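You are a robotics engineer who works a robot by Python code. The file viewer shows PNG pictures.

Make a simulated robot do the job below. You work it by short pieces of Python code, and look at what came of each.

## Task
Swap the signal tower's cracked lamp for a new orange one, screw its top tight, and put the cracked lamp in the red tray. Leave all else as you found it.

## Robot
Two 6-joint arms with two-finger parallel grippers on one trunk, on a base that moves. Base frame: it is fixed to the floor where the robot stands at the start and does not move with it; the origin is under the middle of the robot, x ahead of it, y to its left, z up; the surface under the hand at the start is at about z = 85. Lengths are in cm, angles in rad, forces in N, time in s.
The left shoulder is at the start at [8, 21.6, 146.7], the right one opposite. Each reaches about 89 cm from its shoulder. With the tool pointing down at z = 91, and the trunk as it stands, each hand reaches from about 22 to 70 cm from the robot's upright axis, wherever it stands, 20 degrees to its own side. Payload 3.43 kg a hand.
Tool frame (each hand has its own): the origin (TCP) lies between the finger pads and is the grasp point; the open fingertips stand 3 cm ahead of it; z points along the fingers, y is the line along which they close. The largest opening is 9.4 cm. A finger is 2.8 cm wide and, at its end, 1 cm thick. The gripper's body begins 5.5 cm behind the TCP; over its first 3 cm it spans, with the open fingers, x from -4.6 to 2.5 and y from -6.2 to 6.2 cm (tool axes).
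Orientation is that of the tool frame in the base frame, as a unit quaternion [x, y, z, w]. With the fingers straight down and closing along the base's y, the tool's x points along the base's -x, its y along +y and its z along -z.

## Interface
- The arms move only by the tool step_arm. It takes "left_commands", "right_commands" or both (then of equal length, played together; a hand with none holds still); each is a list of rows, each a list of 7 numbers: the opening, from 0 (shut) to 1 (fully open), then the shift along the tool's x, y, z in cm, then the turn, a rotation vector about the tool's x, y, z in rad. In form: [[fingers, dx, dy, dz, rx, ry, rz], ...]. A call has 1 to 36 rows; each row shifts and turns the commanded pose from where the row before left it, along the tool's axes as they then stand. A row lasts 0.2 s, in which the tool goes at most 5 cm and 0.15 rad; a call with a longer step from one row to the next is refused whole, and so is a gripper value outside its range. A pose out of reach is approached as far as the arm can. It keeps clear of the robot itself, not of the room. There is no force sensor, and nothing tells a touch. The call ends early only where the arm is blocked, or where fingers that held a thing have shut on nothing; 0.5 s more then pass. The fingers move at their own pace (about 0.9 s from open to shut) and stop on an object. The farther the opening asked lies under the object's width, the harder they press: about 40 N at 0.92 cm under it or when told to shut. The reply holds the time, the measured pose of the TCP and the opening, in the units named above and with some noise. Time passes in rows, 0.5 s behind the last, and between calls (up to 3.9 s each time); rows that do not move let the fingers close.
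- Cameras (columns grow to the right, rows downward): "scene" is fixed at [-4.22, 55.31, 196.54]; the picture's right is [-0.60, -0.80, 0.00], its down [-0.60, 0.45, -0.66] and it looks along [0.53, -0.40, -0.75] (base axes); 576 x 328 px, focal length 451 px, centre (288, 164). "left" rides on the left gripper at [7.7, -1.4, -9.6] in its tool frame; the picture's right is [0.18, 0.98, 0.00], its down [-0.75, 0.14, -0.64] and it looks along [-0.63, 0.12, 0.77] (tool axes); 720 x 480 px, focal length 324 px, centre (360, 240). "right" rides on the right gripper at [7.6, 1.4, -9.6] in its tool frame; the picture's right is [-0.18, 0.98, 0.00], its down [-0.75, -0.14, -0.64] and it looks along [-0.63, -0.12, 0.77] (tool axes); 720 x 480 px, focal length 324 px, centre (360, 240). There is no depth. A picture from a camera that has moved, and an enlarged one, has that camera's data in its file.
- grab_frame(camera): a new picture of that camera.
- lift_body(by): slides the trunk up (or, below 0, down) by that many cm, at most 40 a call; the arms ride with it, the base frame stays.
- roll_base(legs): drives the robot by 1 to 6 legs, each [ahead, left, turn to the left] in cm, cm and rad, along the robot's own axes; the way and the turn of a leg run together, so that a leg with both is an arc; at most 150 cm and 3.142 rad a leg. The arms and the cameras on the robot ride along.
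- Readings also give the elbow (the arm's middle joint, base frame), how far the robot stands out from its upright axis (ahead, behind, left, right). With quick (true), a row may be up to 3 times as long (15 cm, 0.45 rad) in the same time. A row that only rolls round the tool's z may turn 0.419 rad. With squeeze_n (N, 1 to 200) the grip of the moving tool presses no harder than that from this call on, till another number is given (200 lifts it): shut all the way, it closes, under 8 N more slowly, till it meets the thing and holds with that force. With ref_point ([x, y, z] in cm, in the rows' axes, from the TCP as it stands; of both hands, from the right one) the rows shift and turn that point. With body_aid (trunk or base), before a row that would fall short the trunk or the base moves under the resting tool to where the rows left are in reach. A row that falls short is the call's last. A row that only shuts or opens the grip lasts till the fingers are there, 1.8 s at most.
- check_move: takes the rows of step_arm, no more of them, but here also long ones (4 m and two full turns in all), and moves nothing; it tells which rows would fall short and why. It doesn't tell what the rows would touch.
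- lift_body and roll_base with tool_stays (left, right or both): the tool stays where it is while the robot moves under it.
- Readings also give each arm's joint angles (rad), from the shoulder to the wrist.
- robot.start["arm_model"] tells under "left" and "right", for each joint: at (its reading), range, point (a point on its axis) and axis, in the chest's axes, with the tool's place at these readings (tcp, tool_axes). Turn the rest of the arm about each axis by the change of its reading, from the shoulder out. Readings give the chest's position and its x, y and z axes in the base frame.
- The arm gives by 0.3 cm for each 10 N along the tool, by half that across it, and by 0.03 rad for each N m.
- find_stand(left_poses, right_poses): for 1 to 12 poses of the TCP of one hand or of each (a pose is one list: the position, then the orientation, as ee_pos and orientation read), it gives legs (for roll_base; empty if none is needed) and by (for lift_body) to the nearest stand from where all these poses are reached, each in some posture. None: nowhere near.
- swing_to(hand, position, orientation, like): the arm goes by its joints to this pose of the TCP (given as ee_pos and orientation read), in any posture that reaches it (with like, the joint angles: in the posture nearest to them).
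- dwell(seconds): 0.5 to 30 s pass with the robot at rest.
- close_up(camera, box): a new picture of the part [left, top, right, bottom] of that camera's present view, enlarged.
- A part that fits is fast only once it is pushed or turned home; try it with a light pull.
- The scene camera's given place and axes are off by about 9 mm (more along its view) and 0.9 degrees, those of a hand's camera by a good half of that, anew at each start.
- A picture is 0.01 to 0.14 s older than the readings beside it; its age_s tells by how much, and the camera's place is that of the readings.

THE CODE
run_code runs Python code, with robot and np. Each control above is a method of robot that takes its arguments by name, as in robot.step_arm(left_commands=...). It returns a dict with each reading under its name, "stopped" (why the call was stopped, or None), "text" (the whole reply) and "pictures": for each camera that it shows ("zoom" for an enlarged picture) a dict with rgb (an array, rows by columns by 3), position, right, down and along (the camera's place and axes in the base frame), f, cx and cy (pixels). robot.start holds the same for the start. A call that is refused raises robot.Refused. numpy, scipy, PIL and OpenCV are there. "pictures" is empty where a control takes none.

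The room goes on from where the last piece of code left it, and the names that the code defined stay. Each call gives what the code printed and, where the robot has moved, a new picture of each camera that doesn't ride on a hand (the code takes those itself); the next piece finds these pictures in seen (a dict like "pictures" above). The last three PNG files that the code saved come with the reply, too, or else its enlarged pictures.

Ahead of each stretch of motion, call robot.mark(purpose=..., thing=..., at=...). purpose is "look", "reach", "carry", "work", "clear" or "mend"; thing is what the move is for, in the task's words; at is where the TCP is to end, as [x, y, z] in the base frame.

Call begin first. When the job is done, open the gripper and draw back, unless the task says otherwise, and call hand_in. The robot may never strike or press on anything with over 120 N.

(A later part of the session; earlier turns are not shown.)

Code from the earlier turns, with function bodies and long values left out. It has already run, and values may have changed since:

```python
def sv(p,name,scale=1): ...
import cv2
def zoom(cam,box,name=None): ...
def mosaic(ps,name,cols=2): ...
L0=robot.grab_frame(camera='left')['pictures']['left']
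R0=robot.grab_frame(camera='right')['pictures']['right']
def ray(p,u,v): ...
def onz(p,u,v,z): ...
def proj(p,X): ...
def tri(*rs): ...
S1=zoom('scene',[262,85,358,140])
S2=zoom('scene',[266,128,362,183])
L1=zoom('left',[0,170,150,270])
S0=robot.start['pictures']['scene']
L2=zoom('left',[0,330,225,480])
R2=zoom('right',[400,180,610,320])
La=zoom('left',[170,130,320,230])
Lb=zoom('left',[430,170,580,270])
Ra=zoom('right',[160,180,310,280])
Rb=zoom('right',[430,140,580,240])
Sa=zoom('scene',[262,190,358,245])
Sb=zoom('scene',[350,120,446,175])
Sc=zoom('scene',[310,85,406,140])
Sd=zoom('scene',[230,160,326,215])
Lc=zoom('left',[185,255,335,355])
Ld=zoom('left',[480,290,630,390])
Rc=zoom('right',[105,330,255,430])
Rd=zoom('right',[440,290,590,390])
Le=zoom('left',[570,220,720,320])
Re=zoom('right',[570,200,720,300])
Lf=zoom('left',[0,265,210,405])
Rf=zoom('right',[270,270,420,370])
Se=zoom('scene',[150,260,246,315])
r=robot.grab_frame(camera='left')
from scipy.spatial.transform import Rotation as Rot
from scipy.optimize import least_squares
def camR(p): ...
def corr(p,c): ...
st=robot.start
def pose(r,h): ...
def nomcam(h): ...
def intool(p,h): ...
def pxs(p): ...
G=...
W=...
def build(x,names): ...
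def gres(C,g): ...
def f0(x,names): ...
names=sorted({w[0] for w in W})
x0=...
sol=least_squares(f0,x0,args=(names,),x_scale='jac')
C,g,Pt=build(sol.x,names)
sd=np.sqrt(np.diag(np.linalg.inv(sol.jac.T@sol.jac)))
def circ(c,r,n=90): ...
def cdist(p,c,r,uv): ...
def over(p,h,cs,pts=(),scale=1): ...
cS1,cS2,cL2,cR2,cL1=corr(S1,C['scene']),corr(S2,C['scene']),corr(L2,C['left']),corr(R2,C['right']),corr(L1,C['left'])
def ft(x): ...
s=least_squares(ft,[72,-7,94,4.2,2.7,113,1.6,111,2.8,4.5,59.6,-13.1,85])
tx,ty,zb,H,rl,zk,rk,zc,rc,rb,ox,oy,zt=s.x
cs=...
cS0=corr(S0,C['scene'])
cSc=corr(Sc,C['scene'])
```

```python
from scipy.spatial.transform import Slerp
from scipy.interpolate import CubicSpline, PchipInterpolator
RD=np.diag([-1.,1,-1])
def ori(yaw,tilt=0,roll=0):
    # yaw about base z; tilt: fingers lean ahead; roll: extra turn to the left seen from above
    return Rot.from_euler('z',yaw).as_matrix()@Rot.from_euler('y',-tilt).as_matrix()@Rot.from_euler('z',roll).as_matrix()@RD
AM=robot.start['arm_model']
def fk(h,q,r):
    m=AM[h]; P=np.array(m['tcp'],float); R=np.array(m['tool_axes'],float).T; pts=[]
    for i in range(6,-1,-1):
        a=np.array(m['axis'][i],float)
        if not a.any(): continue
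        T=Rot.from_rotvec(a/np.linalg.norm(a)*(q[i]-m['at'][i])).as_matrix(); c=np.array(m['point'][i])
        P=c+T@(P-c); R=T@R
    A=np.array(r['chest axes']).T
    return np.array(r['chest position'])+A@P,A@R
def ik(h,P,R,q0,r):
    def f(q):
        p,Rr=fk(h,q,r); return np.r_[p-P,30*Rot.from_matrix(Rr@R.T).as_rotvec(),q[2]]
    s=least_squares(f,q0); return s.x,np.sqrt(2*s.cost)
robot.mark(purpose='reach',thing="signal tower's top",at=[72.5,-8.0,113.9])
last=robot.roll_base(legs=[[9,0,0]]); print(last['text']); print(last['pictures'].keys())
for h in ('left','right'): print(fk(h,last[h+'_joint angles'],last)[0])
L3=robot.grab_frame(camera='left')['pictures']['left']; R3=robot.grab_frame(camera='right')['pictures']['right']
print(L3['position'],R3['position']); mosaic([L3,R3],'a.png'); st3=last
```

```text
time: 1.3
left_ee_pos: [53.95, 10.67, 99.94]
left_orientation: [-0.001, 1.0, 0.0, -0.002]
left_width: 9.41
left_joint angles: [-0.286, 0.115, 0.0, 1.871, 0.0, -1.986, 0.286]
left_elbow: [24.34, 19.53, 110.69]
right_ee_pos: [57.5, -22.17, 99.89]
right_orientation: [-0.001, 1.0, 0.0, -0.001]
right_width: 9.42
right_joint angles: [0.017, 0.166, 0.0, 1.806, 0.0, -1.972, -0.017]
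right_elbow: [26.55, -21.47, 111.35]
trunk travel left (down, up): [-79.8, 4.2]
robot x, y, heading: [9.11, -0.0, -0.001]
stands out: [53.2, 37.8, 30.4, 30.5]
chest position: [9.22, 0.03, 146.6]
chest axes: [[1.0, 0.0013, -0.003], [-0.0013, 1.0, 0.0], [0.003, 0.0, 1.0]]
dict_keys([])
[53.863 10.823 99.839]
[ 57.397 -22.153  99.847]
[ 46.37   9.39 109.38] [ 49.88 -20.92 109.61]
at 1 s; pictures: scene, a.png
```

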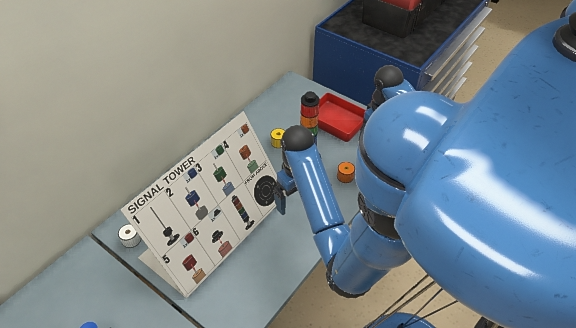

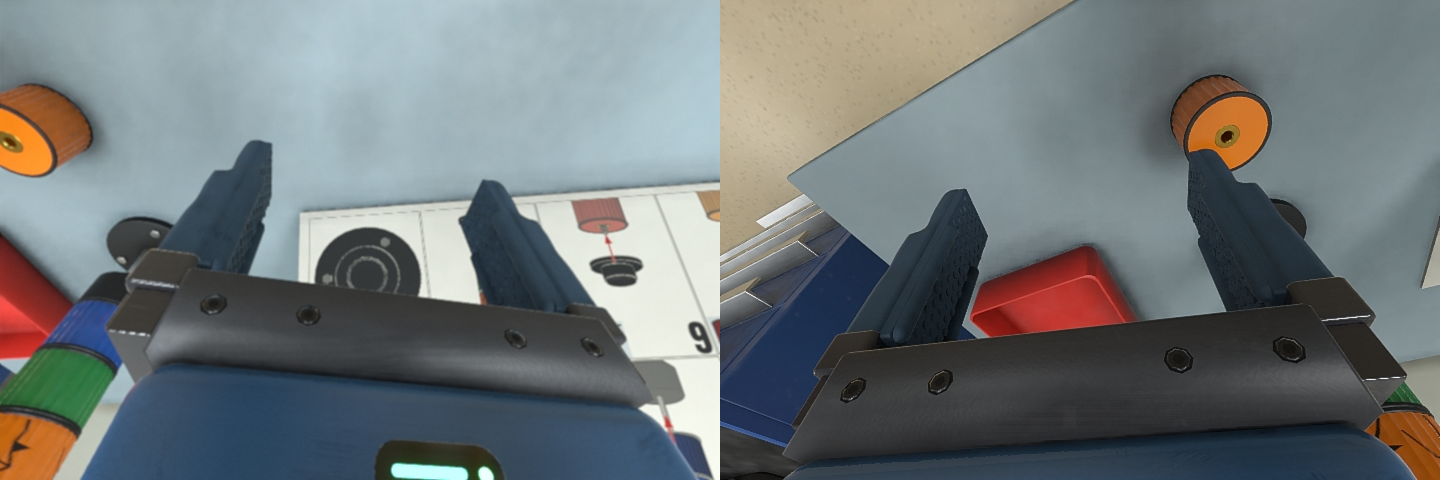

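```python
L3a=zoom('left',[0,80,150,180]); R3a=zoom('right',[425,72,575,172]); L3b=zoom('left',[0,260,300,460]); R3b=zoom('right',[570,370,720,470])
mosaic([over(L3a,'left',cs),over(R3a,'right',cs),over(L3b,'left',cs),over(R3b,'right',cs)],'a.png')
L3c=zoom('left',[550,190,700,290]); L3d=zoom('left',[285,195,435,295]); mosaic([L3c,L3d],'b.png')
T=np.array([tx,ty])
q=last['left_joint angles']
for P,yaw,tilt,roll in (([58,5,106],-.35,.15,-.5),([63,0,112],-.4,.2,-1.2),([68,-4.5,116],-.45,.12,-2.1),([tx,ty,117],-.49,0,-2.85),([tx,ty,113.9],-.49,0,-2.85)):
    q,e=ik('left',np.array(P),ori(yaw,tilt,roll),q,last); print(P,q,round(e,3))
q=last['right_joint angles']
for P,yaw,tilt in (([58,-16,107],.1,.4),([59,-13,112],.2,.6),([72,-8.2,110],.24,.52),([72,-8.2,118],.24,.52),([72,-8.2,105],.24,.52),([77.5,-28,89.5],-.05,.52),([59,-13.2,89],.24,.52),([58,-24,89],.0,.52)):
    q,e=ik('right',np.array(P),ori(yaw,tilt),q,last); print(P,q,round(e,3))
```

```text
[58, 5, 106] [-0.39   0.244 -0.     1.897 -0.007 -1.989 -0.465] 0.0
[63, 0, 112] [-0.445  0.456 -0.     1.774 -0.011 -2.027 -1.162] 0.0
[68, -4.5, 116] [-0.477  0.711  0.     1.462 -0.005 -2.05  -2.077] 0.0
[np.float64(72.51066921789071), np.float64(-8.040792967472592), 117] [-0.493  0.97  -0.     0.986 -0.001 -1.953 -2.849] 0.0
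[np.float64(72.51066921789071), np.float64(-8.040792967472592), 113.9] [-0.493  0.941  0.     0.944 -0.001 -1.883 -2.849] 0.0
[58, -16, 107] [-0.141  0.042  0.     2.148 -0.017 -1.788  0.035] 0.0
[59, -13, 112] [-0.2    0.037  0.     2.267 -0.001 -1.701  0.001] 0.0
[72, -8.2, 110] [-0.237  0.391 -0.     1.729  0.001 -1.597 -0.002] 0.0
[72, -8.2, 118] [-0.237  0.503  0.     1.831  0.001 -1.811 -0.002] 0.0
[72, -8.2, 105] [-0.237  0.342  0.     1.637  0.001 -1.457 -0.002] 0.0
[77.5, -28, 89.5] [ 0.12   0.472 -0.     0.944  0.044 -0.894 -0.087] 0.0
[59, -13.2, 89] [-0.181 -0.082  0.     1.665  0.032 -1.062 -0.066] 0.0
[58, -24, 89] [ 0.082 -0.129  0.     1.712  0.046 -1.062 -0.092] 0.0
at 1 s; pictures: a.png, b.png
```

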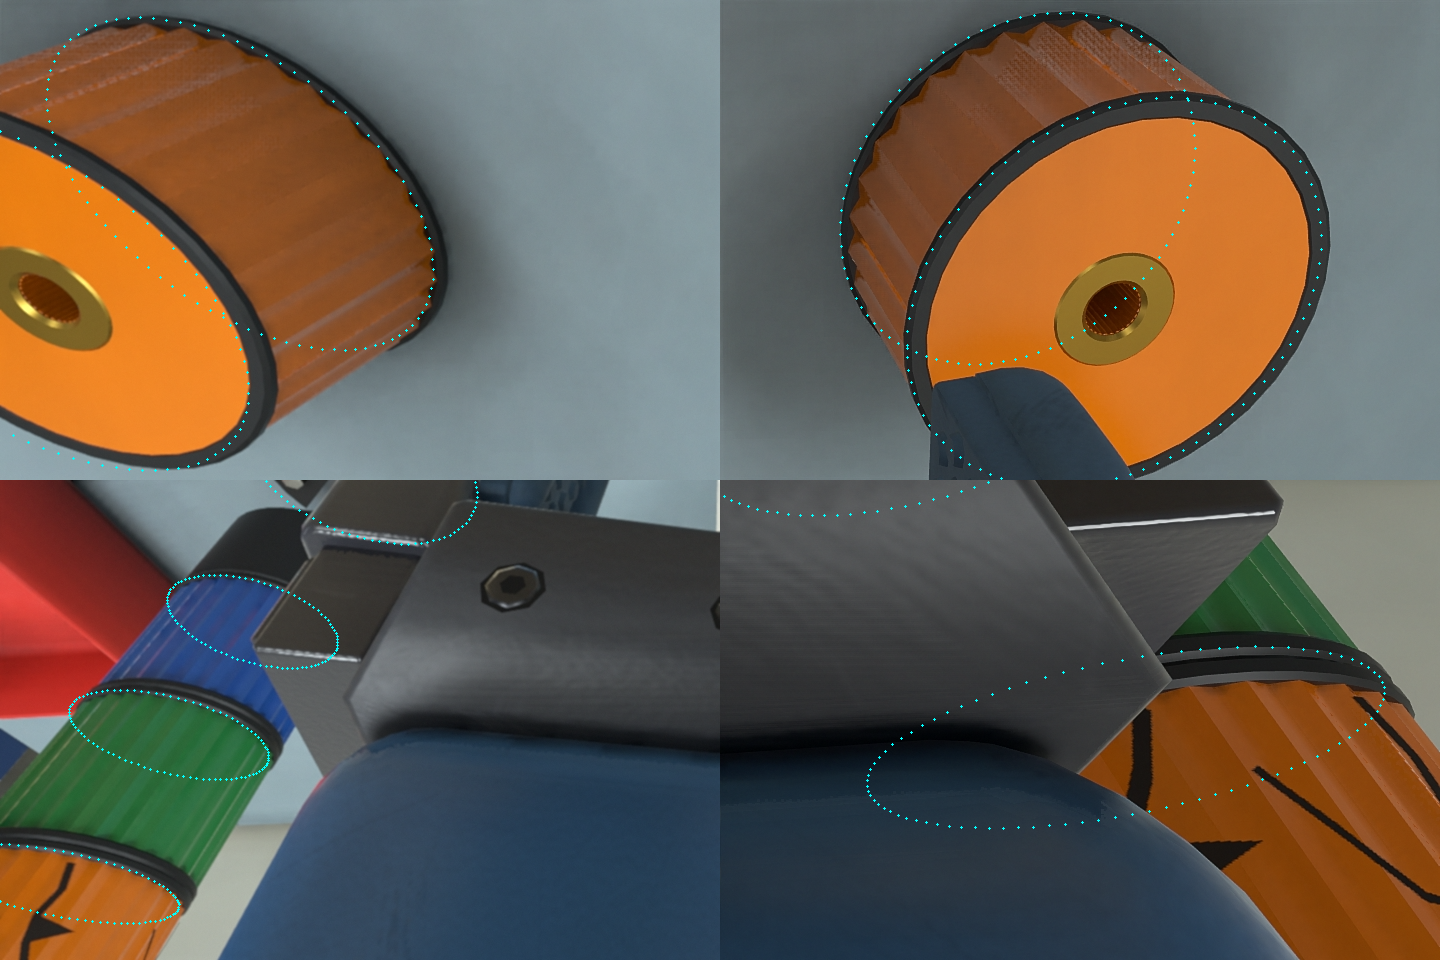

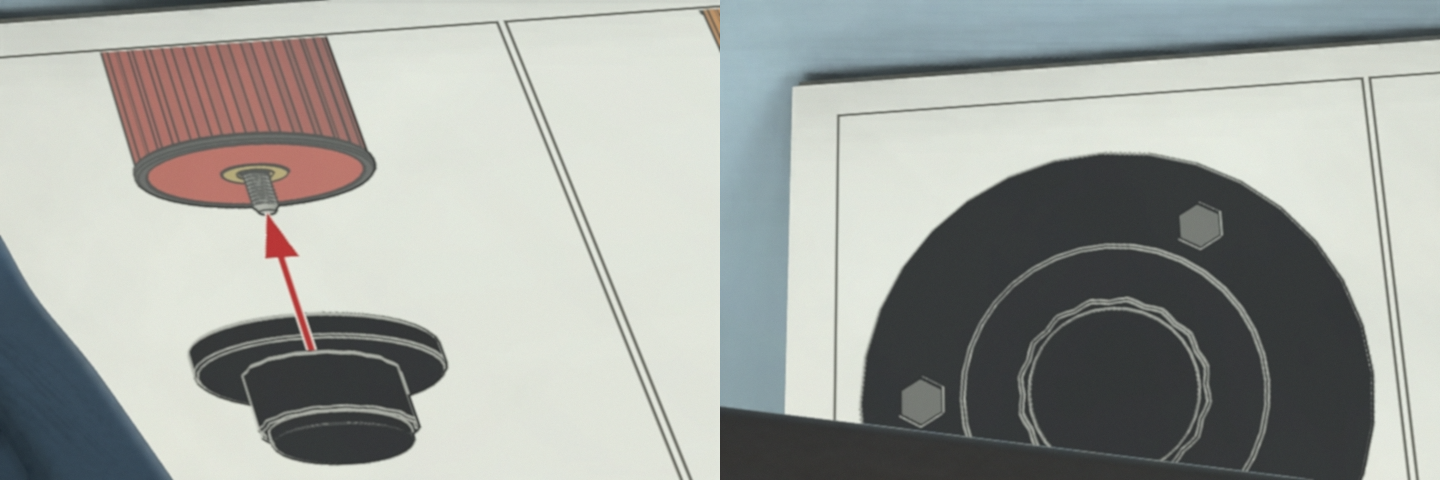

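```python
CMD={}
def setcmd(h,s): CMD[h]=np.array(s,float)   # x,y,z,yaw,tilt,roll,grip
def Rof(s): return ori(s[3],s[4],s[5])
def torows(s0,S):
    rows=[]
    for s in S:
        R0_=Rof(s0); rows.append([float(np.clip(s[6],0,1))]+[float(v) for v in R0_.T@(s[:3]-s0[:3])]+[float(v) for v in Rot.from_matrix(R0_.T@Rof(s)).as_rotvec()]); s0=s
    return rows
def path(s0,wps,v=3.0,w=0.13,n=None,ease=0.35):
    Wp=np.array([s0]+list(wps),float)
    def cost(a,b): return max(np.linalg.norm(a[:3]-b[:3])/v,np.hypot(b[3]+b[5]-a[3]-a[5],b[4]-a[4])/w,1e-6)
    t=np.r_[0,np.cumsum([cost(a,b) for a,b in zip(Wp[:-1],Wp[1:])])]
    sp=PchipInterpolator(t,Wp); tt=np.linspace(0,t[-1],400); D=sp(tt)
    c=np.r_[0,np.cumsum([cost(a,b) for a,b in zip(D[:-1],D[1:])])]
    if n is None: n=int(np.ceil(c[-1]+1.8))
    wt=np.ones(n)
    if n>2: wt[0]=wt[-1]=ease
    if n>4: wt[1]=wt[-2]=0.75
    u=np.cumsum(wt)/wt.sum()*c[-1]
    return list(sp(np.interp(u,c,tt)))
LOG=[]
def go(left=None,right=None,check=False,**kw):
    global last
    Ss={h:list(S) for h,S in (('left',left),('right',right)) if S is not None}
    n=max(len(S) for S in Ss.values())
    for h in Ss: Ss[h]=[np.array(s,float) for s in Ss[h]]+[np.array(Ss[h][-1],float)]*(n-len(Ss[h]))
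    args={h+'_commands':torows(CMD[h],S) for h,S in Ss.items()}
    if check: return robot.check_move(**args)['text']
    last=robot.step_arm(**args,**kw)
    for h,S in Ss.items(): CMD[h]=S[-1].copy()
    LOG.append((last,{h:CMD[h].copy() for h in CMD}))
    print('t',last['time'],'rows',n,'stopped',last['stopped'],'chest',last['chest position'])
    for h in CMD:
        P,R=pose(last,h)
        print(' ',h,P,'err',P-CMD[h][:3],'rot',Rot.from_matrix(R@Rof(CMD[h]).T).as_rotvec(),'w',last[h+'_width'],'q',last[h+'_joint angles'])
    if last['stopped']: print(last['text'])
    return last
def mod(s,**k):
    s=np.array(s,float); ix=dict(x=0,y=1,z=2,yaw=3,tilt=4,roll=5,g=6)
    for a,b in k.items():
        if a[0]=='d': s[ix[a[1:]]]+=b
        else: s[ix[a]]=b
    return s
def grab(h): return robot.grab_frame(camera=h)['pictures'][h]
setcmd('left',[53.95,10.75,99.88,0.001,-0.003,0,1]); setcmd('right',[57.47,-22.2,99.9,0.001,-0.003,0,1])
PL=path(CMD['left'],[[58,5.5,106,-.2,.2,-.7,.9],[63,0.5,112,-.35,.28,-1.5,.78],[68,-4.2,116,-.45,.2,-2.25,.66],[72.45,-7.9,116.8,-.49,0,-2.85,.64]],w=0.14)
PR=path(CMD['right'],[[57.5,-11.7,113,.24,.52,0,.9]],n=len(PL))
print(len(PL)); print(go(PL,PR,check=True))
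q=last['left_joint angles']
for s_ in PL: q,e=ik('left',s_[:3],Rof(s_),q,last); print(round(q[5],2),end=' ')
```

```text
27
every row is in reach
-1.98 -1.98 -1.97 -1.96 -1.95 -1.95 -1.95 -1.95 -1.95 -1.95 -1.95 -1.96 -1.96 -1.96 -1.97 -1.97 -1.98 -1.99 -2.0 -2.01 -2.01 -2.0 -2.0 -1.99 -1.98 -1.96 -1.95
at 1 s; pictures: scene
```

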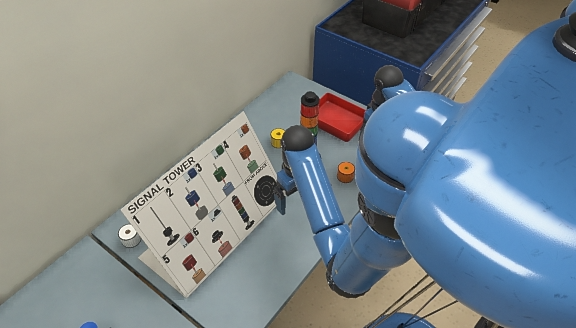

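```python
PL=path(CMD['left'],[[58,5.5,106,-.2,.2,-.7,.9],[63,0.5,112.2,-.35,.3,-1.5,.78],[68,-4.2,116.2,-.45,.25,-2.25,.66],[72.45,-7.9,116.8,-.49,0,-2.85,.64]],w=0.14)
PR=path(CMD['right'],[[57.5,-11.7,113,.24,.52,0,.9]],n=len(PL))
robot.mark(purpose='reach',thing="signal tower's top",at=[72.45,-7.9,113.9])
st4=go(PL,PR)
L4=grab('left');R4=grab('right'); mosaic([over(L4,'left',cs),over(R4,'right',cs)],'a.png')
def zat(h,p,X,w=150):
    u,v=proj(corr(p,C[h]),X); Wd,Hd=(576,328) if h=='scene' else (720,480); hh=int(round(w*Hd/Wd))
    l=int(np.clip(u-w/2,0,Wd-w)); t=int(np.clip(v-hh/2,0,Hd-hh)); return zoom(h,[l,t,l+w,t+hh])
L4a=zat('left',L4,[tx,ty,110.5],210); R4a=zat('right',R4,[tx,ty,108.8],150)
mosaic([L4a,R4a],'b.png')
```

```text
t 7.1 rows 27 stopped None chest [8.92, -0.02, 146.61]
  left [ 72.04  -7.89 117.08] err [-0.41  0.01  0.28] rot [ 0.004 -0.002 -0.002] w 5.99 q [-0.492, 0.96, 0.0, 1.002, -0.005, -1.958, -2.85]
  right [ 57.11 -11.83 113.06] err [-0.39 -0.13  0.06] rot [-0.003 -0.004 -0.   ] w 8.48 q [-0.241, 0.073, 0.0, 2.292, -0.007, -1.841, 0.0]
at 7 s; pictures: scene, a.png, b.png
```

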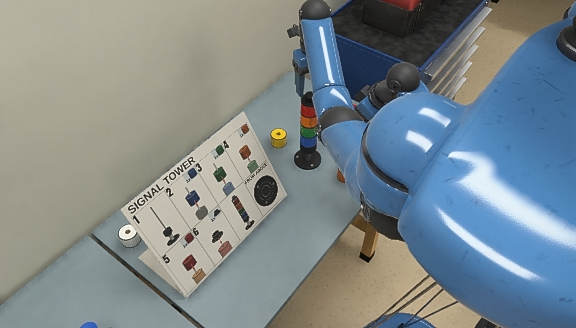

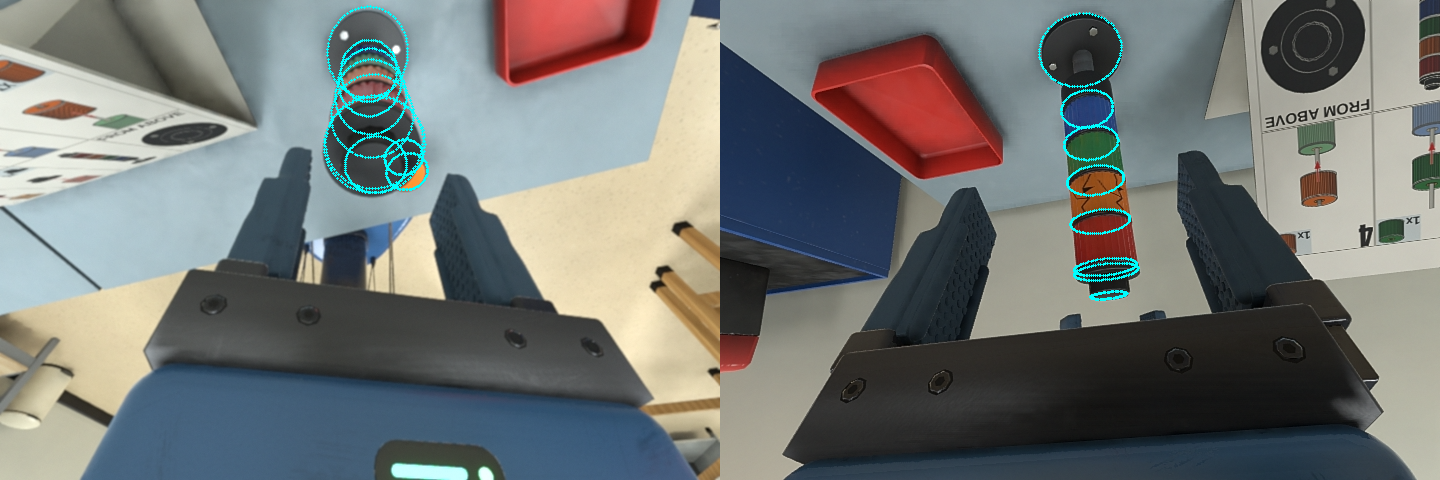

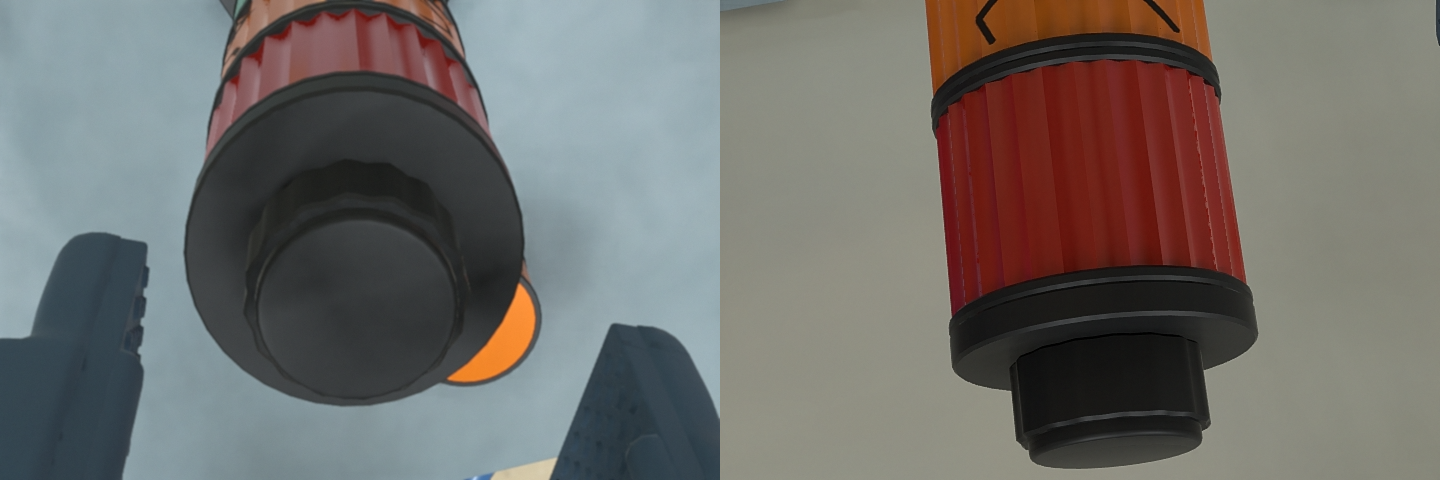

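```python
def toolpose(p,h):
    n=nomcam(h); R=camR(p)@camR(n).T; return p['position']-R@n['position'],R
def bestpose(p,h,r):
    P1,R1=toolpose(p,h); P2,R2=pose(r,h)
    return (P1+P2)/2,Rot.from_matrix([R1,R2]).mean().as_matrix()
def withpose(p,h,P,R):
    n=nomcam(h); q=dict(p); q['position']=P+R@n['position']
    for k in ('right','down','along'): q[k]=R@n[k]
    return q
for h,p in (('left',L4),('right',R4)):
    for P,R in (toolpose(p,h),pose(st4,h),fk(h,st4[h+'_joint angles'],st4)): print(h,P,Rot.from_matrix(R@Rof(CMD[h]).T).as_rotvec())
print(st4['chest axes'])
wl=withpose(L4a,'left',*bestpose(L4,'left',st4)); wr=withpose(R4a,'right',*bestpose(R4,'right',st4))
cl=corr(wl,C['left']); cr=corr(wr,C['right'])
def ft2(x):
    tx,ty,zc,rc,zk,rk,zo,zr=x;res=[]
    res+=cdist(cl,[tx,ty,zc],rc,[(185,250),(523,235),(350,405),(355,82),(232,352),(420,391),(228,138),(470,126)])
    res+=cdist(cl,[tx,ty,zk],rk,[(259,310),(455,303),(355,221),(358,396)])
    res+=cdist(cr,[tx,ty,zc],rc,[(232,366),(538,333),(380,311),(300,325),(470,311),(270,388),(510,360)])
    res+=cdist(cr,[tx,ty,zk],rk,[(309,459),(482,439),(395,432),(395,466)])
    res+=cdist(cr,[tx,ty,zo],2.7,[(370,46),(260,73),(470,58)])
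    res+=cdist(cr,[tx,ty,zr],2.7,[(380,283),(280,304),(480,280)])
    return res
s=least_squares(ft2,[tx,ty,110.5,2.7,112.5,1.5,105.9,110]); print(s.x,np.round(s.fun,1))
P,R=bestpose(L4,'left',st4); print('knob top in left tool',R.T@(np.array([s.x[0],s.x[1],s.x[4]])-P))
c2=[([s.x[0],s.x[1],s.x[2]],s.x[3]),([s.x[0],s.x[1],s.x[4]],s.x[5]),([s.x[0],s.x[1],s.x[6]],2.7),([s.x[0],s.x[1],s.x[7]],2.7)]
mosaic([over(wl,'left',c2),over(wr,'right',c2)],'a.png')
R4b=zoom('right',[315,255,465,355]); S4=zoom('scene',[260,125,356,180]); R4c=zat('right',R4,[tx,ty,86],150); L4c=zat('left',L4,[tx,ty,86],150)
tips=[P+R@[a*1.34,b*3.0,3] for a in (-1,1) for b in (-1,1)]
mosaic([over(withpose(R4b,'right',*bestpose(R4,'right',st4)),'right',c2,tips),S4,R4c,L4c],'b.png')
```

```text
left [ 72.161  -7.958 116.969] [ 0.002 -0.005  0.001]
left [ 72.04  -7.89 117.08] [ 0.004 -0.002 -0.002]
left [ 72.168  -7.882 117.052] [ 0.002 -0.005  0.001]
right [ 57.363 -11.809 113.17 ] [-0.004 -0.005 -0.002]
right [ 57.11 -11.83 113.06] [-0.003 -0.004 -0.   ]
right [ 57.22  -11.744 113.054] [-0.004 -0.005 -0.003]
[[1.0, 0.0014, -0.0003], [-0.0014, 1.0, 0.0001], [0.0003, -0.0001, 1.0]]
[ 72.259  -7.895 110.813   2.653 112.534   1.427 106.209 110.328] [ 0.5 -3.3  0.4  1.8 -3.5 -0.4  2.1 -2.7  0.8 -2.6 -3.9 -0.6  2.8 -1.
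  2.2  2.8 -1.3  4.1  2.8  5.7  0.9  2.8  1.7  1.1 -0.1 -1.1 -0.3 -0.7
  0.9]
knob top in left tool [ 0.135 -0.043  4.491]
at 7 s; pictures: a.png, b.png
```

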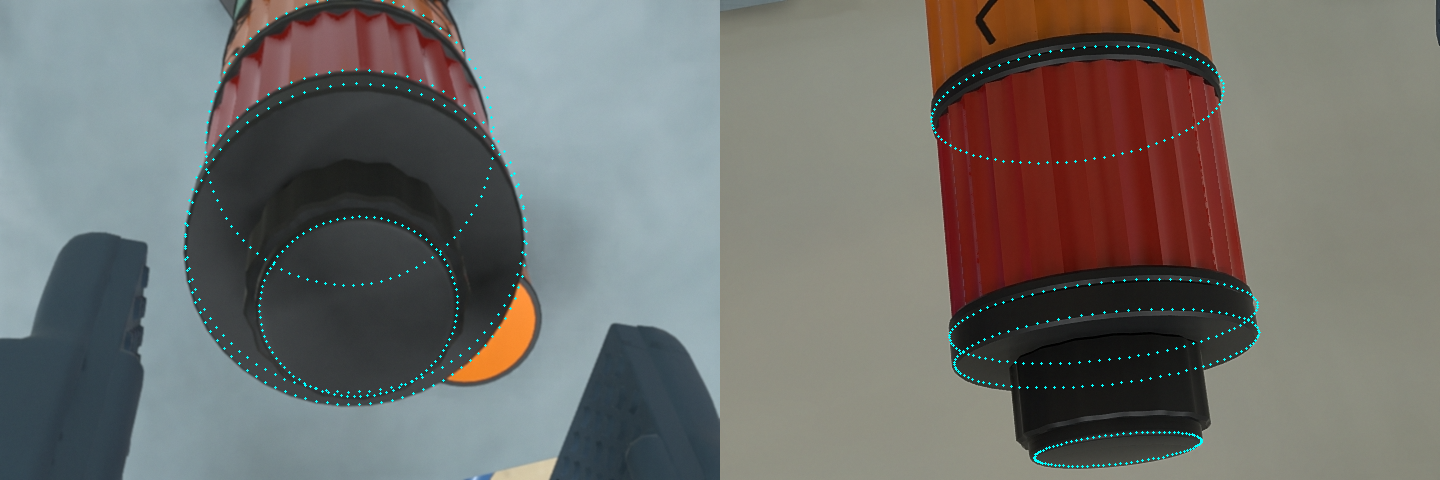

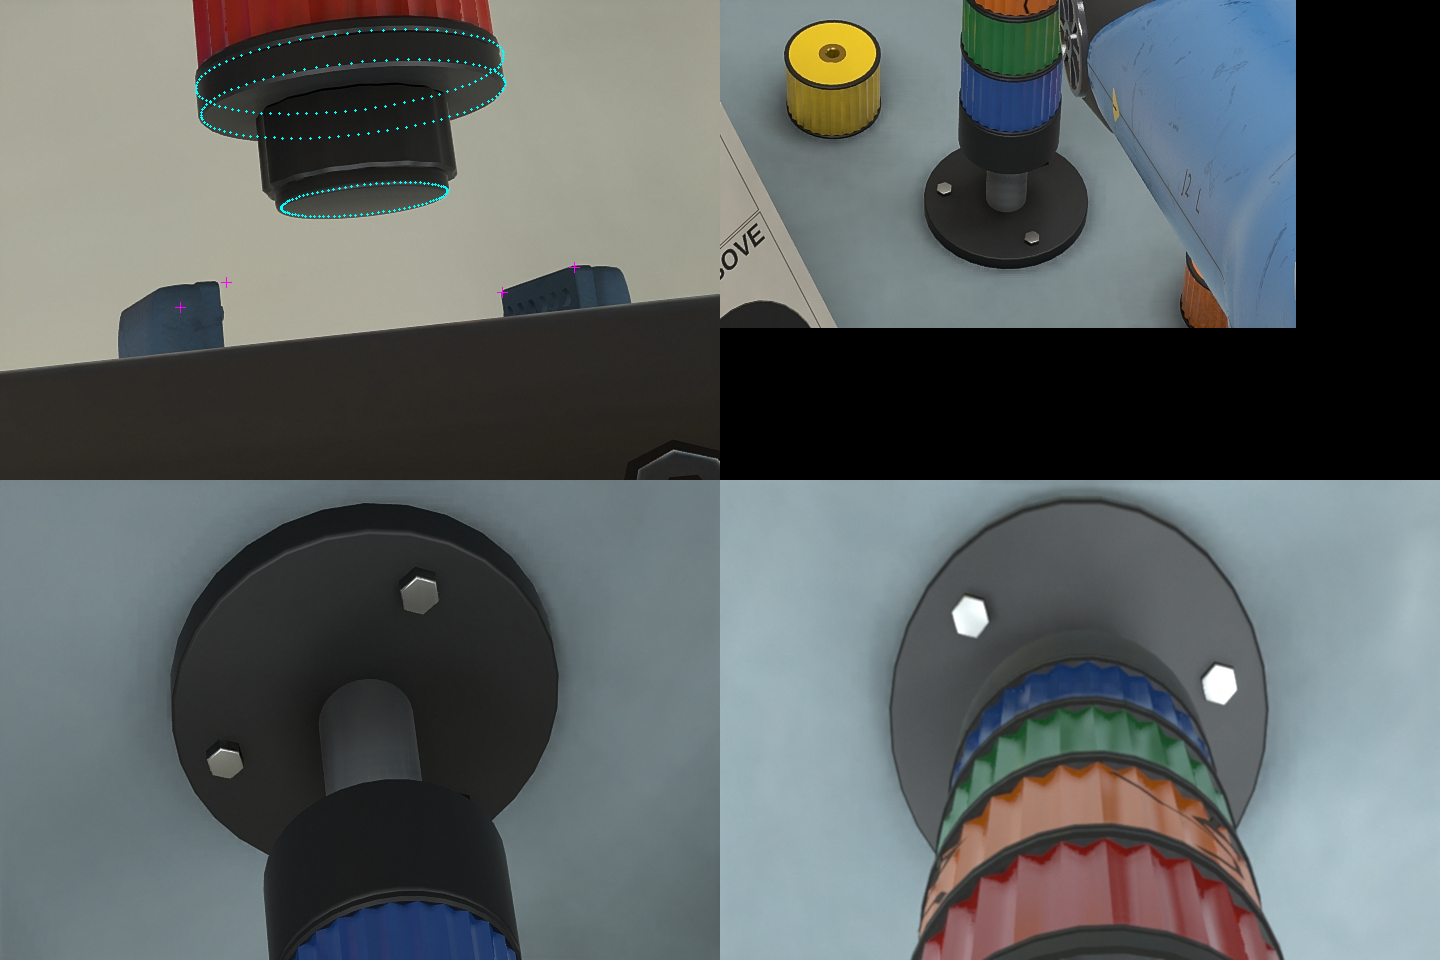

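```python
FIX={}
def torows2(h,S):
    P0=CMD[h][:3].copy(); R0_=Rof(CMD[h])
    if h in FIX: P0=P0+FIX[h][0]; R0_=Rot.from_rotvec(FIX[h][1]).as_matrix()@R0_
    rows=[]
    for s in S:
        R1=Rof(s); row=np.r_[np.clip(s[6],0,1),R0_.T@(s[:3]-P0),Rot.from_matrix(R0_.T@R1).as_rotvec()]
        row[np.abs(row)<1e-9]=0; rows.append([float(v) for v in row]); P0=s[:3]; R0_=R1
    return rows
def go(left=None,right=None,check=False,**kw):
    global last
    Ss={h:list(S) for h,S in (('left',left),('right',right)) if S is not None}
    n=max(len(S) for S in Ss.values())
    for h in Ss: Ss[h]=[np.array(s,float) for s in Ss[h]]+[np.array(Ss[h][-1],float)]*(n-len(Ss[h]))
    args={h+'_commands':torows2(h,S) for h,S in Ss.items()}
    if check: return robot.check_move(**args)['text']
    last=robot.step_arm(**args,**kw)
    for h,S in Ss.items(): CMD[h]=S[-1].copy(); FIX.pop(h,None)
    LOG.append((last,{h:CMD[h].copy() for h in CMD}))
    print('t',last['time'],'rows',n,'stopped',last['stopped'],'chest',last['chest position'])
    for h in Ss:
        P,R=pose(last,h); P2,R2=fk(h,last[h+'_joint angles'],last)
        print(' ',h,P,'err',P-CMD[h][:3],'fk',P2-CMD[h][:3],'rot',Rot.from_matrix(R2@Rof(CMD[h]).T).as_rotvec(),'w',last[h+'_width'],'q',last[h+'_joint angles'])
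    if last['stopped']: print(last['text'])
    return last
FIX['left']=(np.array([-0.32,0.0,0.23]),np.array([0.0025,-0.0043,0]))
FIX['right']=(np.array([-0.28,-0.08,0.08]),np.array([-0.0037,-0.0047,-0.002]))
tx,ty=72.28,-7.9
st5=go(path(CMD['left'],[mod(CMD['left'],x=tx,y=ty,z=114.05,g=0.52)],n=3))
L5=grab('left');R5=grab('right')
L5a=zoom('left',[255,110,480,260]); R5b=zoom('right',[330,240,450,320])
wl=withpose(L5a,'left',*bestpose(L5,'left',st5))
mosaic([over(wl,'left',c2),R5b],'a.png'); print(list(st5['pictures']))
```

```text
t 8.3 rows 3 stopped None chest [8.93, -0.02, 146.61]
  left [ 72.14  -7.91 114.01] err [-0.14 -0.01 -0.04] fk [-0.004  0.006 -0.086] rot [-0.003  0.001 -0.001] w 4.91 q [-0.489, 0.937, 0.0, 0.949, 0.003, -1.885, -2.852]
[]
at 8 s; pictures: scene, a.png
```

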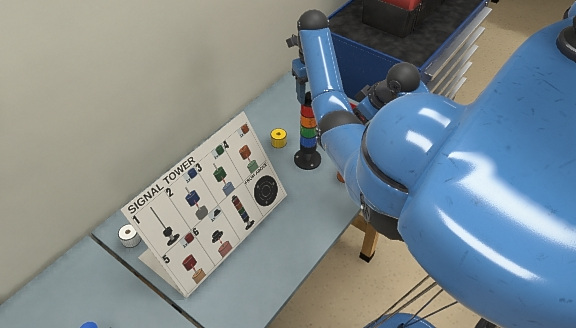

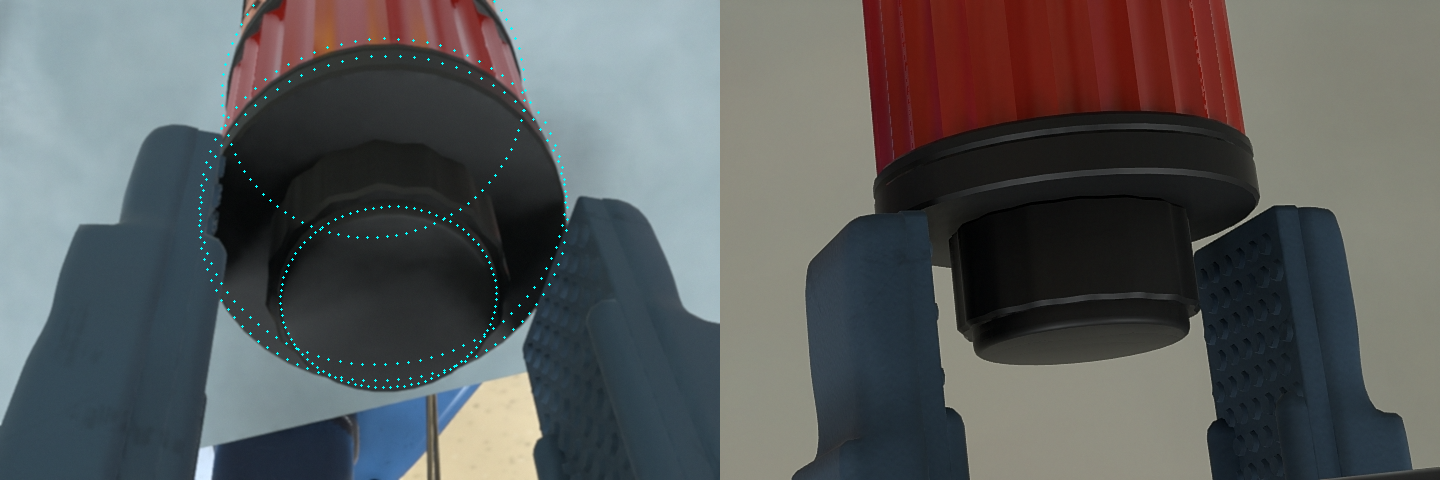

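```python
def turn(s0,ang,dz=0,step=0.36):
    n=int(np.ceil(abs(ang)/step+1)); wt=np.ones(n); wt[0]=wt[-1]=0.5; u=np.cumsum(wt)/wt.sum()
    return [mod(s0,droll=ang*a,dz=dz*a) for a in u]
robot.mark(purpose='work',thing="signal tower's top",at=[tx,ty,114.1])
g0=mod(CMD['left'],g=0)
try:
    st6=go([g0]+turn(g0,1.6,0.06),squeeze_n=40)
except robot.Refused as e:
    print('refused',e); st6=go([g0]+turn(g0,1.6,0),squeeze_n=40)
L6=grab('left'); L6a=zoom('left',[255,110,480,260]); R6b=zoom('right',[330,240,450,320]); R6c=zat('right',R4,[72.51,-8.04,86],150); R6=grab('right')
mosaic([L6a,R6b,R6c,R6],'a.png')
```

```text
t 10.6 rows 7 stopped None chest [8.9, -0.01, 146.61]
  left [ 72.2   -7.83 114.2 ] err [-0.08  0.07  0.09] fk [-0.047  0.084 -0.133] rot [-0.    -0.001  0.002] w 3.22 q [-0.489, 0.935, 0.0, 0.953, 0.0, -1.887, -1.25]
at 11 s; pictures: scene, a.png
```

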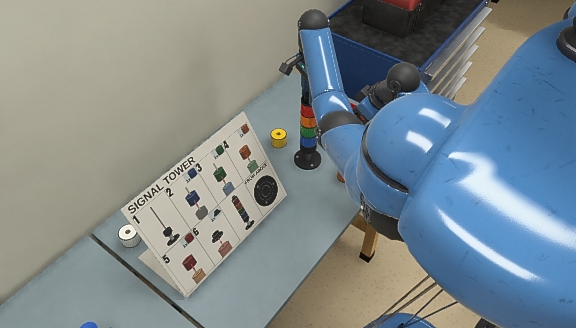

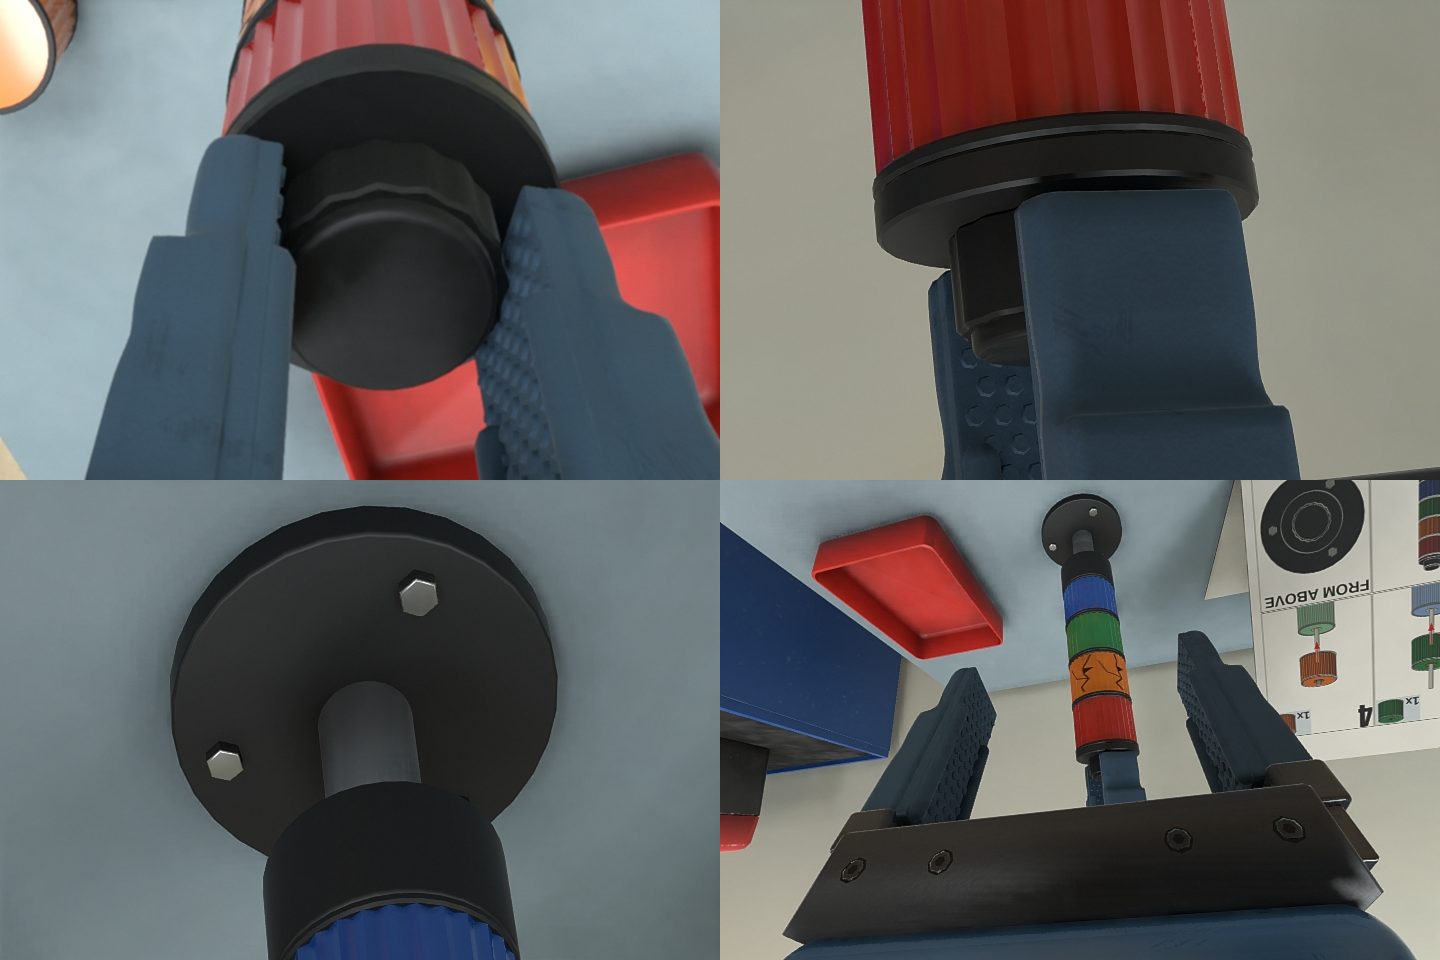

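```python
st7=go(turn(CMD['left'],4.15,0.2))
L7=grab('left'); L7a=zoom('left',[255,110,480,260]); R7b=zoom('right',[330,240,450,320])
def bright(p,g=0.55): return (255*(p['rgb']/255.)**g).astype('uint8')
mosaic([bright(L6a),bright(R5b),bright(L7a),bright(R7b)],'a.png')
for p in (R5b,R6b,R7b): print(np.round(p['rgb'][105:200,395:405].mean((1,2))).astype(int))
```

```text
t 13.6 rows 13 stopped None chest [8.95, -0.02, 146.61]
  left [ 72.19  -7.89 114.07] err [-0.09  0.01 -0.24] fk [ 0.012  0.003 -0.234] rot [-0.002  0.002 -0.002] w 3.22 q [-0.489, 0.939, 0.0, 0.949, 0.003, -1.888, 2.897]
[37 36 36 36 36 34 17 17 19 27 25 25 25 25 25 25 25 22 36 53 50 50 50 54
 24 10 12 25 25 25 25 25 25 24 24 24 24 25 24 25 24 24 24 24 24 25 25 25
 25 24 24 24 24 24 24 25 24 25 25 24 24 23 23 63 61 59 59 60 66 24 22 24
 24 25 25 24 24 24 24 24 24 23 23 23 23 22 21 22 22 16  0  1  5 18 16]
[41 40 39 39 39 39 20 19 19 30 28 28 29 29 28 28 28 26 34 58 55 52 52 54
 50  9 16 15 18 29 27 27 27 27 27 27 27 27 27 27 27 27 27 27 27 27 27 28
 27 27 27 27 27 27 27 27 27 27 27 27 27 27 27 25 34 59 55 53 54 56 51  6
  5  7  6  6  6  6  6  6  5  5  5  4  3 36 46 37 38 39 40 41 42 43 43]
[41 40 40 39 38 38 38 18 18 20 28 27 27 27 27 27 27 27 25 39 62 58 57 57
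 60 51  6  0  1  1  4 16 16 15 21 28 27 26 27 26 26 26 26 26 26 26 26 26
 26 26 26 26 26 26 26 26 26 26 26 26 26 26 26 26 27 26 26 26 26 24 40 64
 61 60 60 62 53 23 25 25 26 25 25 24 25 24 24 23 23 23 22 22 21 20 19]
at 14 s; pictures: scene, a.png
```

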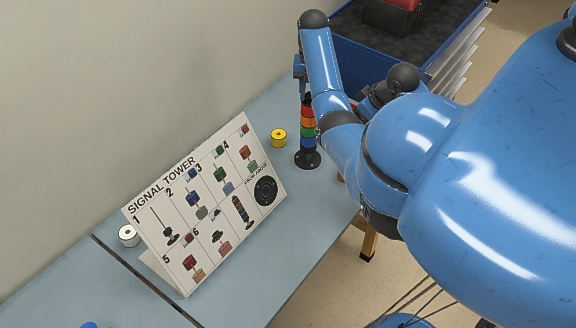

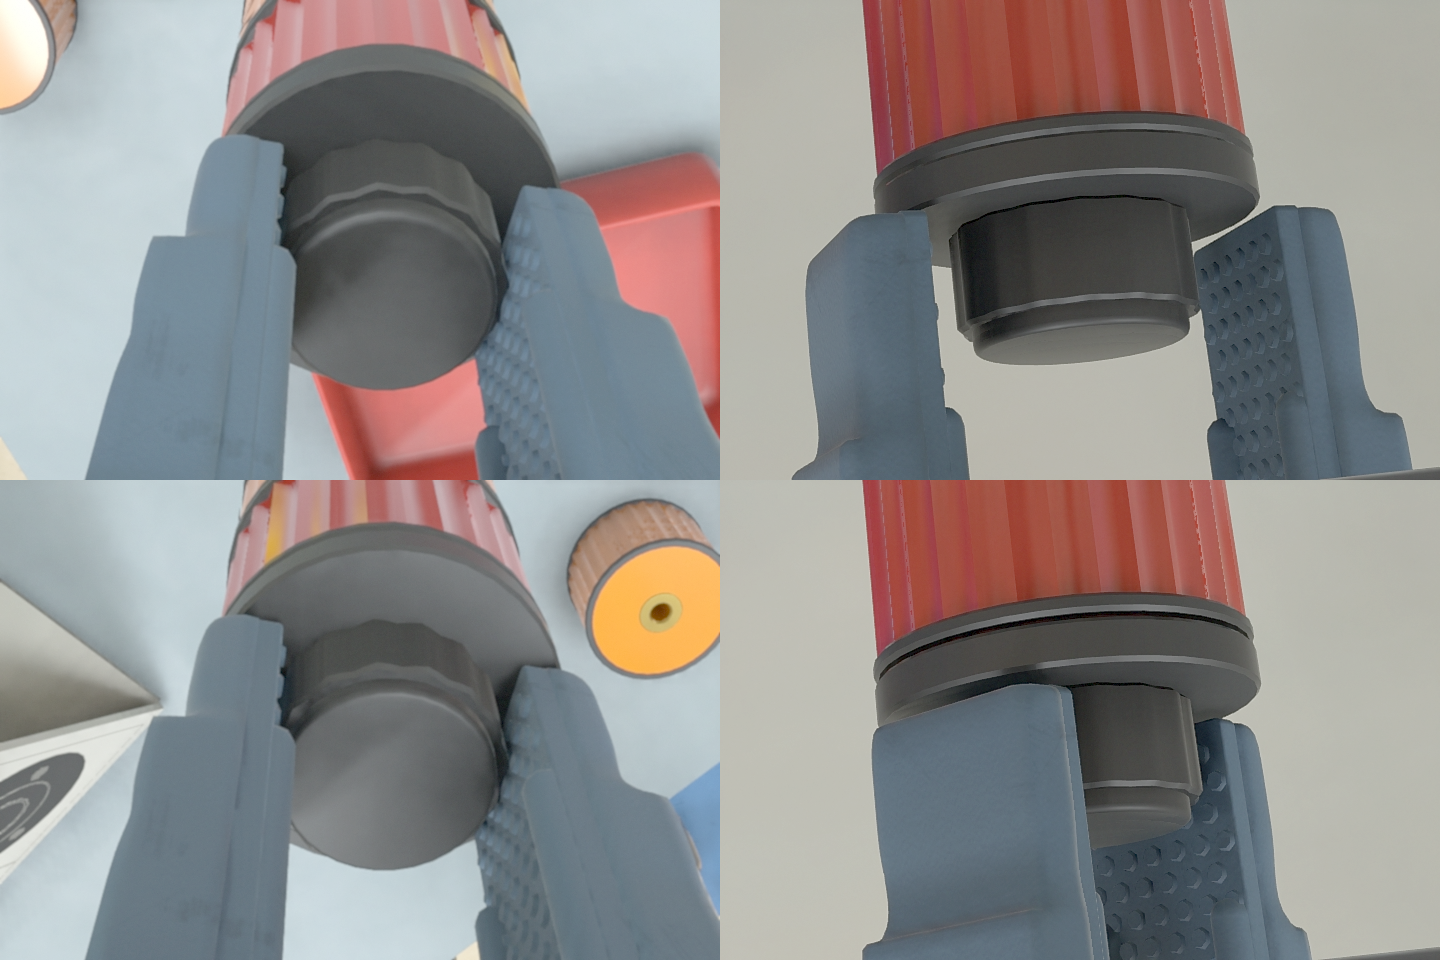

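```python
def gap(p):
    a=p['rgb'][:,393:407].astype(float).mean((1,2)); return np.round(a[105:215]).astype(int)
def unstroke(zg):
    o=mod(CMD['left'],g=0.47); back=turn(o,-2.87-o[5],zg-o[2],step=0.4); c=mod(back[-1],g=0)
    return go([o]+back+[c]+turn(c,5.76,0.25,step=0.4))
st8=unstroke(114.14)
L8=grab('left'); L8a=zoom('left',[255,110,480,260]); R8b=zoom('right',[330,240,450,320])
mosaic([bright(L8a),bright(R8b)],'a.png'); print(gap(R8b))
```

```text
t 22.0 rows 34 stopped None chest [8.9, -0.1, 146.62]
  left [ 72.31  -7.95 114.28] err [ 0.03 -0.05 -0.11] fk [-0.041 -0.061 -0.144] rot [-0.002 -0.    -0.003] w 3.28 q [-0.489, 0.939, 0.0, 0.955, 0.002, -1.892, 2.885]
[48 47 45 45 45 44 47 31 18 19 24 27 26 26 26 26 26 26 25 24 56 60 59 58
 60 65 30  1  2  3  6  5  5  5  4  4  4  3  4 16 14 13 26 26 26 26 25 25
 25 25 25 25 25 25 25 25 25 25 25 25 26 25 25 25 25 25 25 25 25 25 25 25
 25 25 25 25 25 23 40 60 57 56 56 58 46 22 24 25 25 24 24 24 23 24 23 23
 22 22 21 20 19 19 19 21  5  0  0 14 16 16]
at 22 s; pictures: scene, a.png
```

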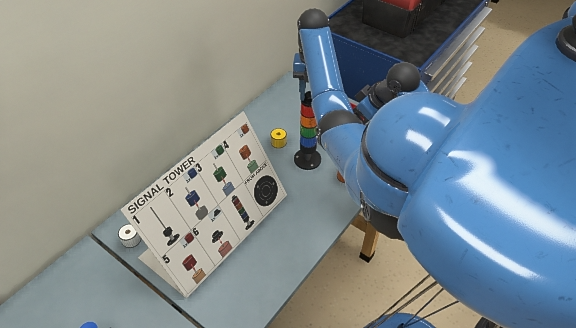

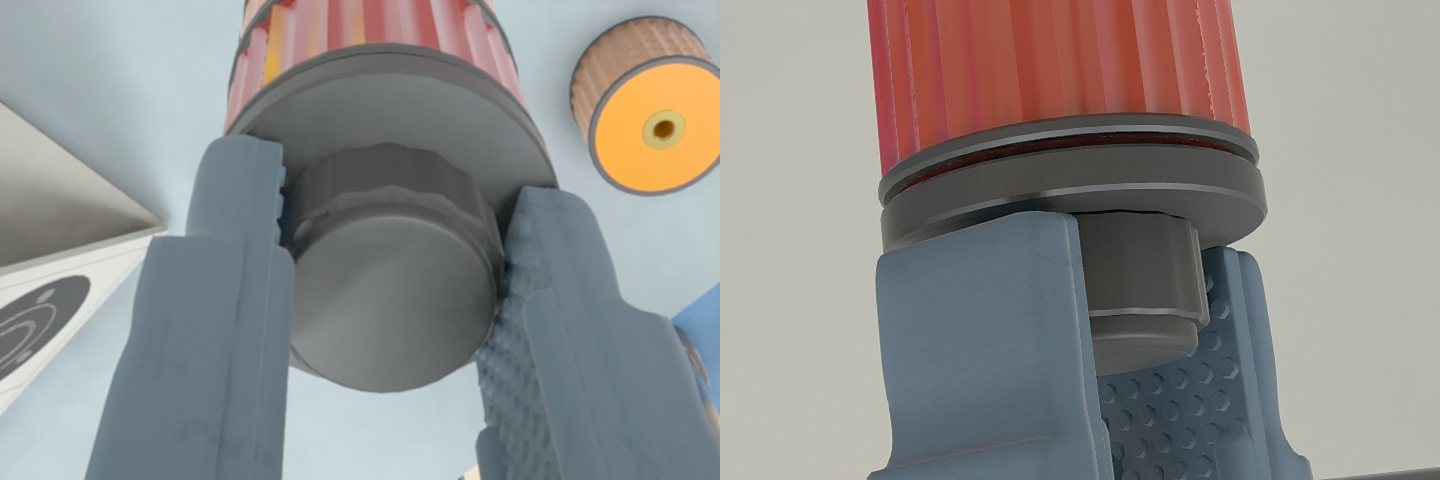

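```python
st9=unstroke(114.23)
L9=grab('left'); L9a=zoom('left',[255,110,480,260]); R9b=zoom('right',[330,240,450,320])
mosaic([bright(L9a),bright(R9b)],'a.png'); print(gap(R9b)); print(last['chest axes'],last['robot x, y, heading'])
```

```text
t 30.4 rows 34 stopped None chest [8.92, -0.08, 146.62]
  left [ 72.22  -7.94 114.26] err [-0.06 -0.04 -0.22] fk [-0.075 -0.033 -0.208] rot [-0.002  0.002 -0.002] w 3.23 q [-0.489, 0.939, 0.0, 0.956, 0.003, -1.895, 2.887]
[44 44 42 42 42 41 46 18 16 17 25 26 26 25 25 25 25 25 24 23 65 59 58 58
 60 68 12  2  5  4  9  7  6  6  6  5  5  4  4  4  4  3  4  3  2 10 17 14
 15 26 25 24 25 24 25 24 24 25 24 24 24 24 24 24 24 24 24 24 24 24 24 24
 24 24 24 24 24 24 24 24 24 24 24 24 22 48 57 55 55 55 59 36 24 24 25 24
 24 23 23 23 23 22 22 22 22 21 20 19 18 19]
[[1.0, 0.0013, -0.001], [-0.0013, 1.0, 0.0004], [0.001, -0.0004, 1.0]] [8.92, 0.06, 0.005]
at 30 s; pictures: scene, a.png
```

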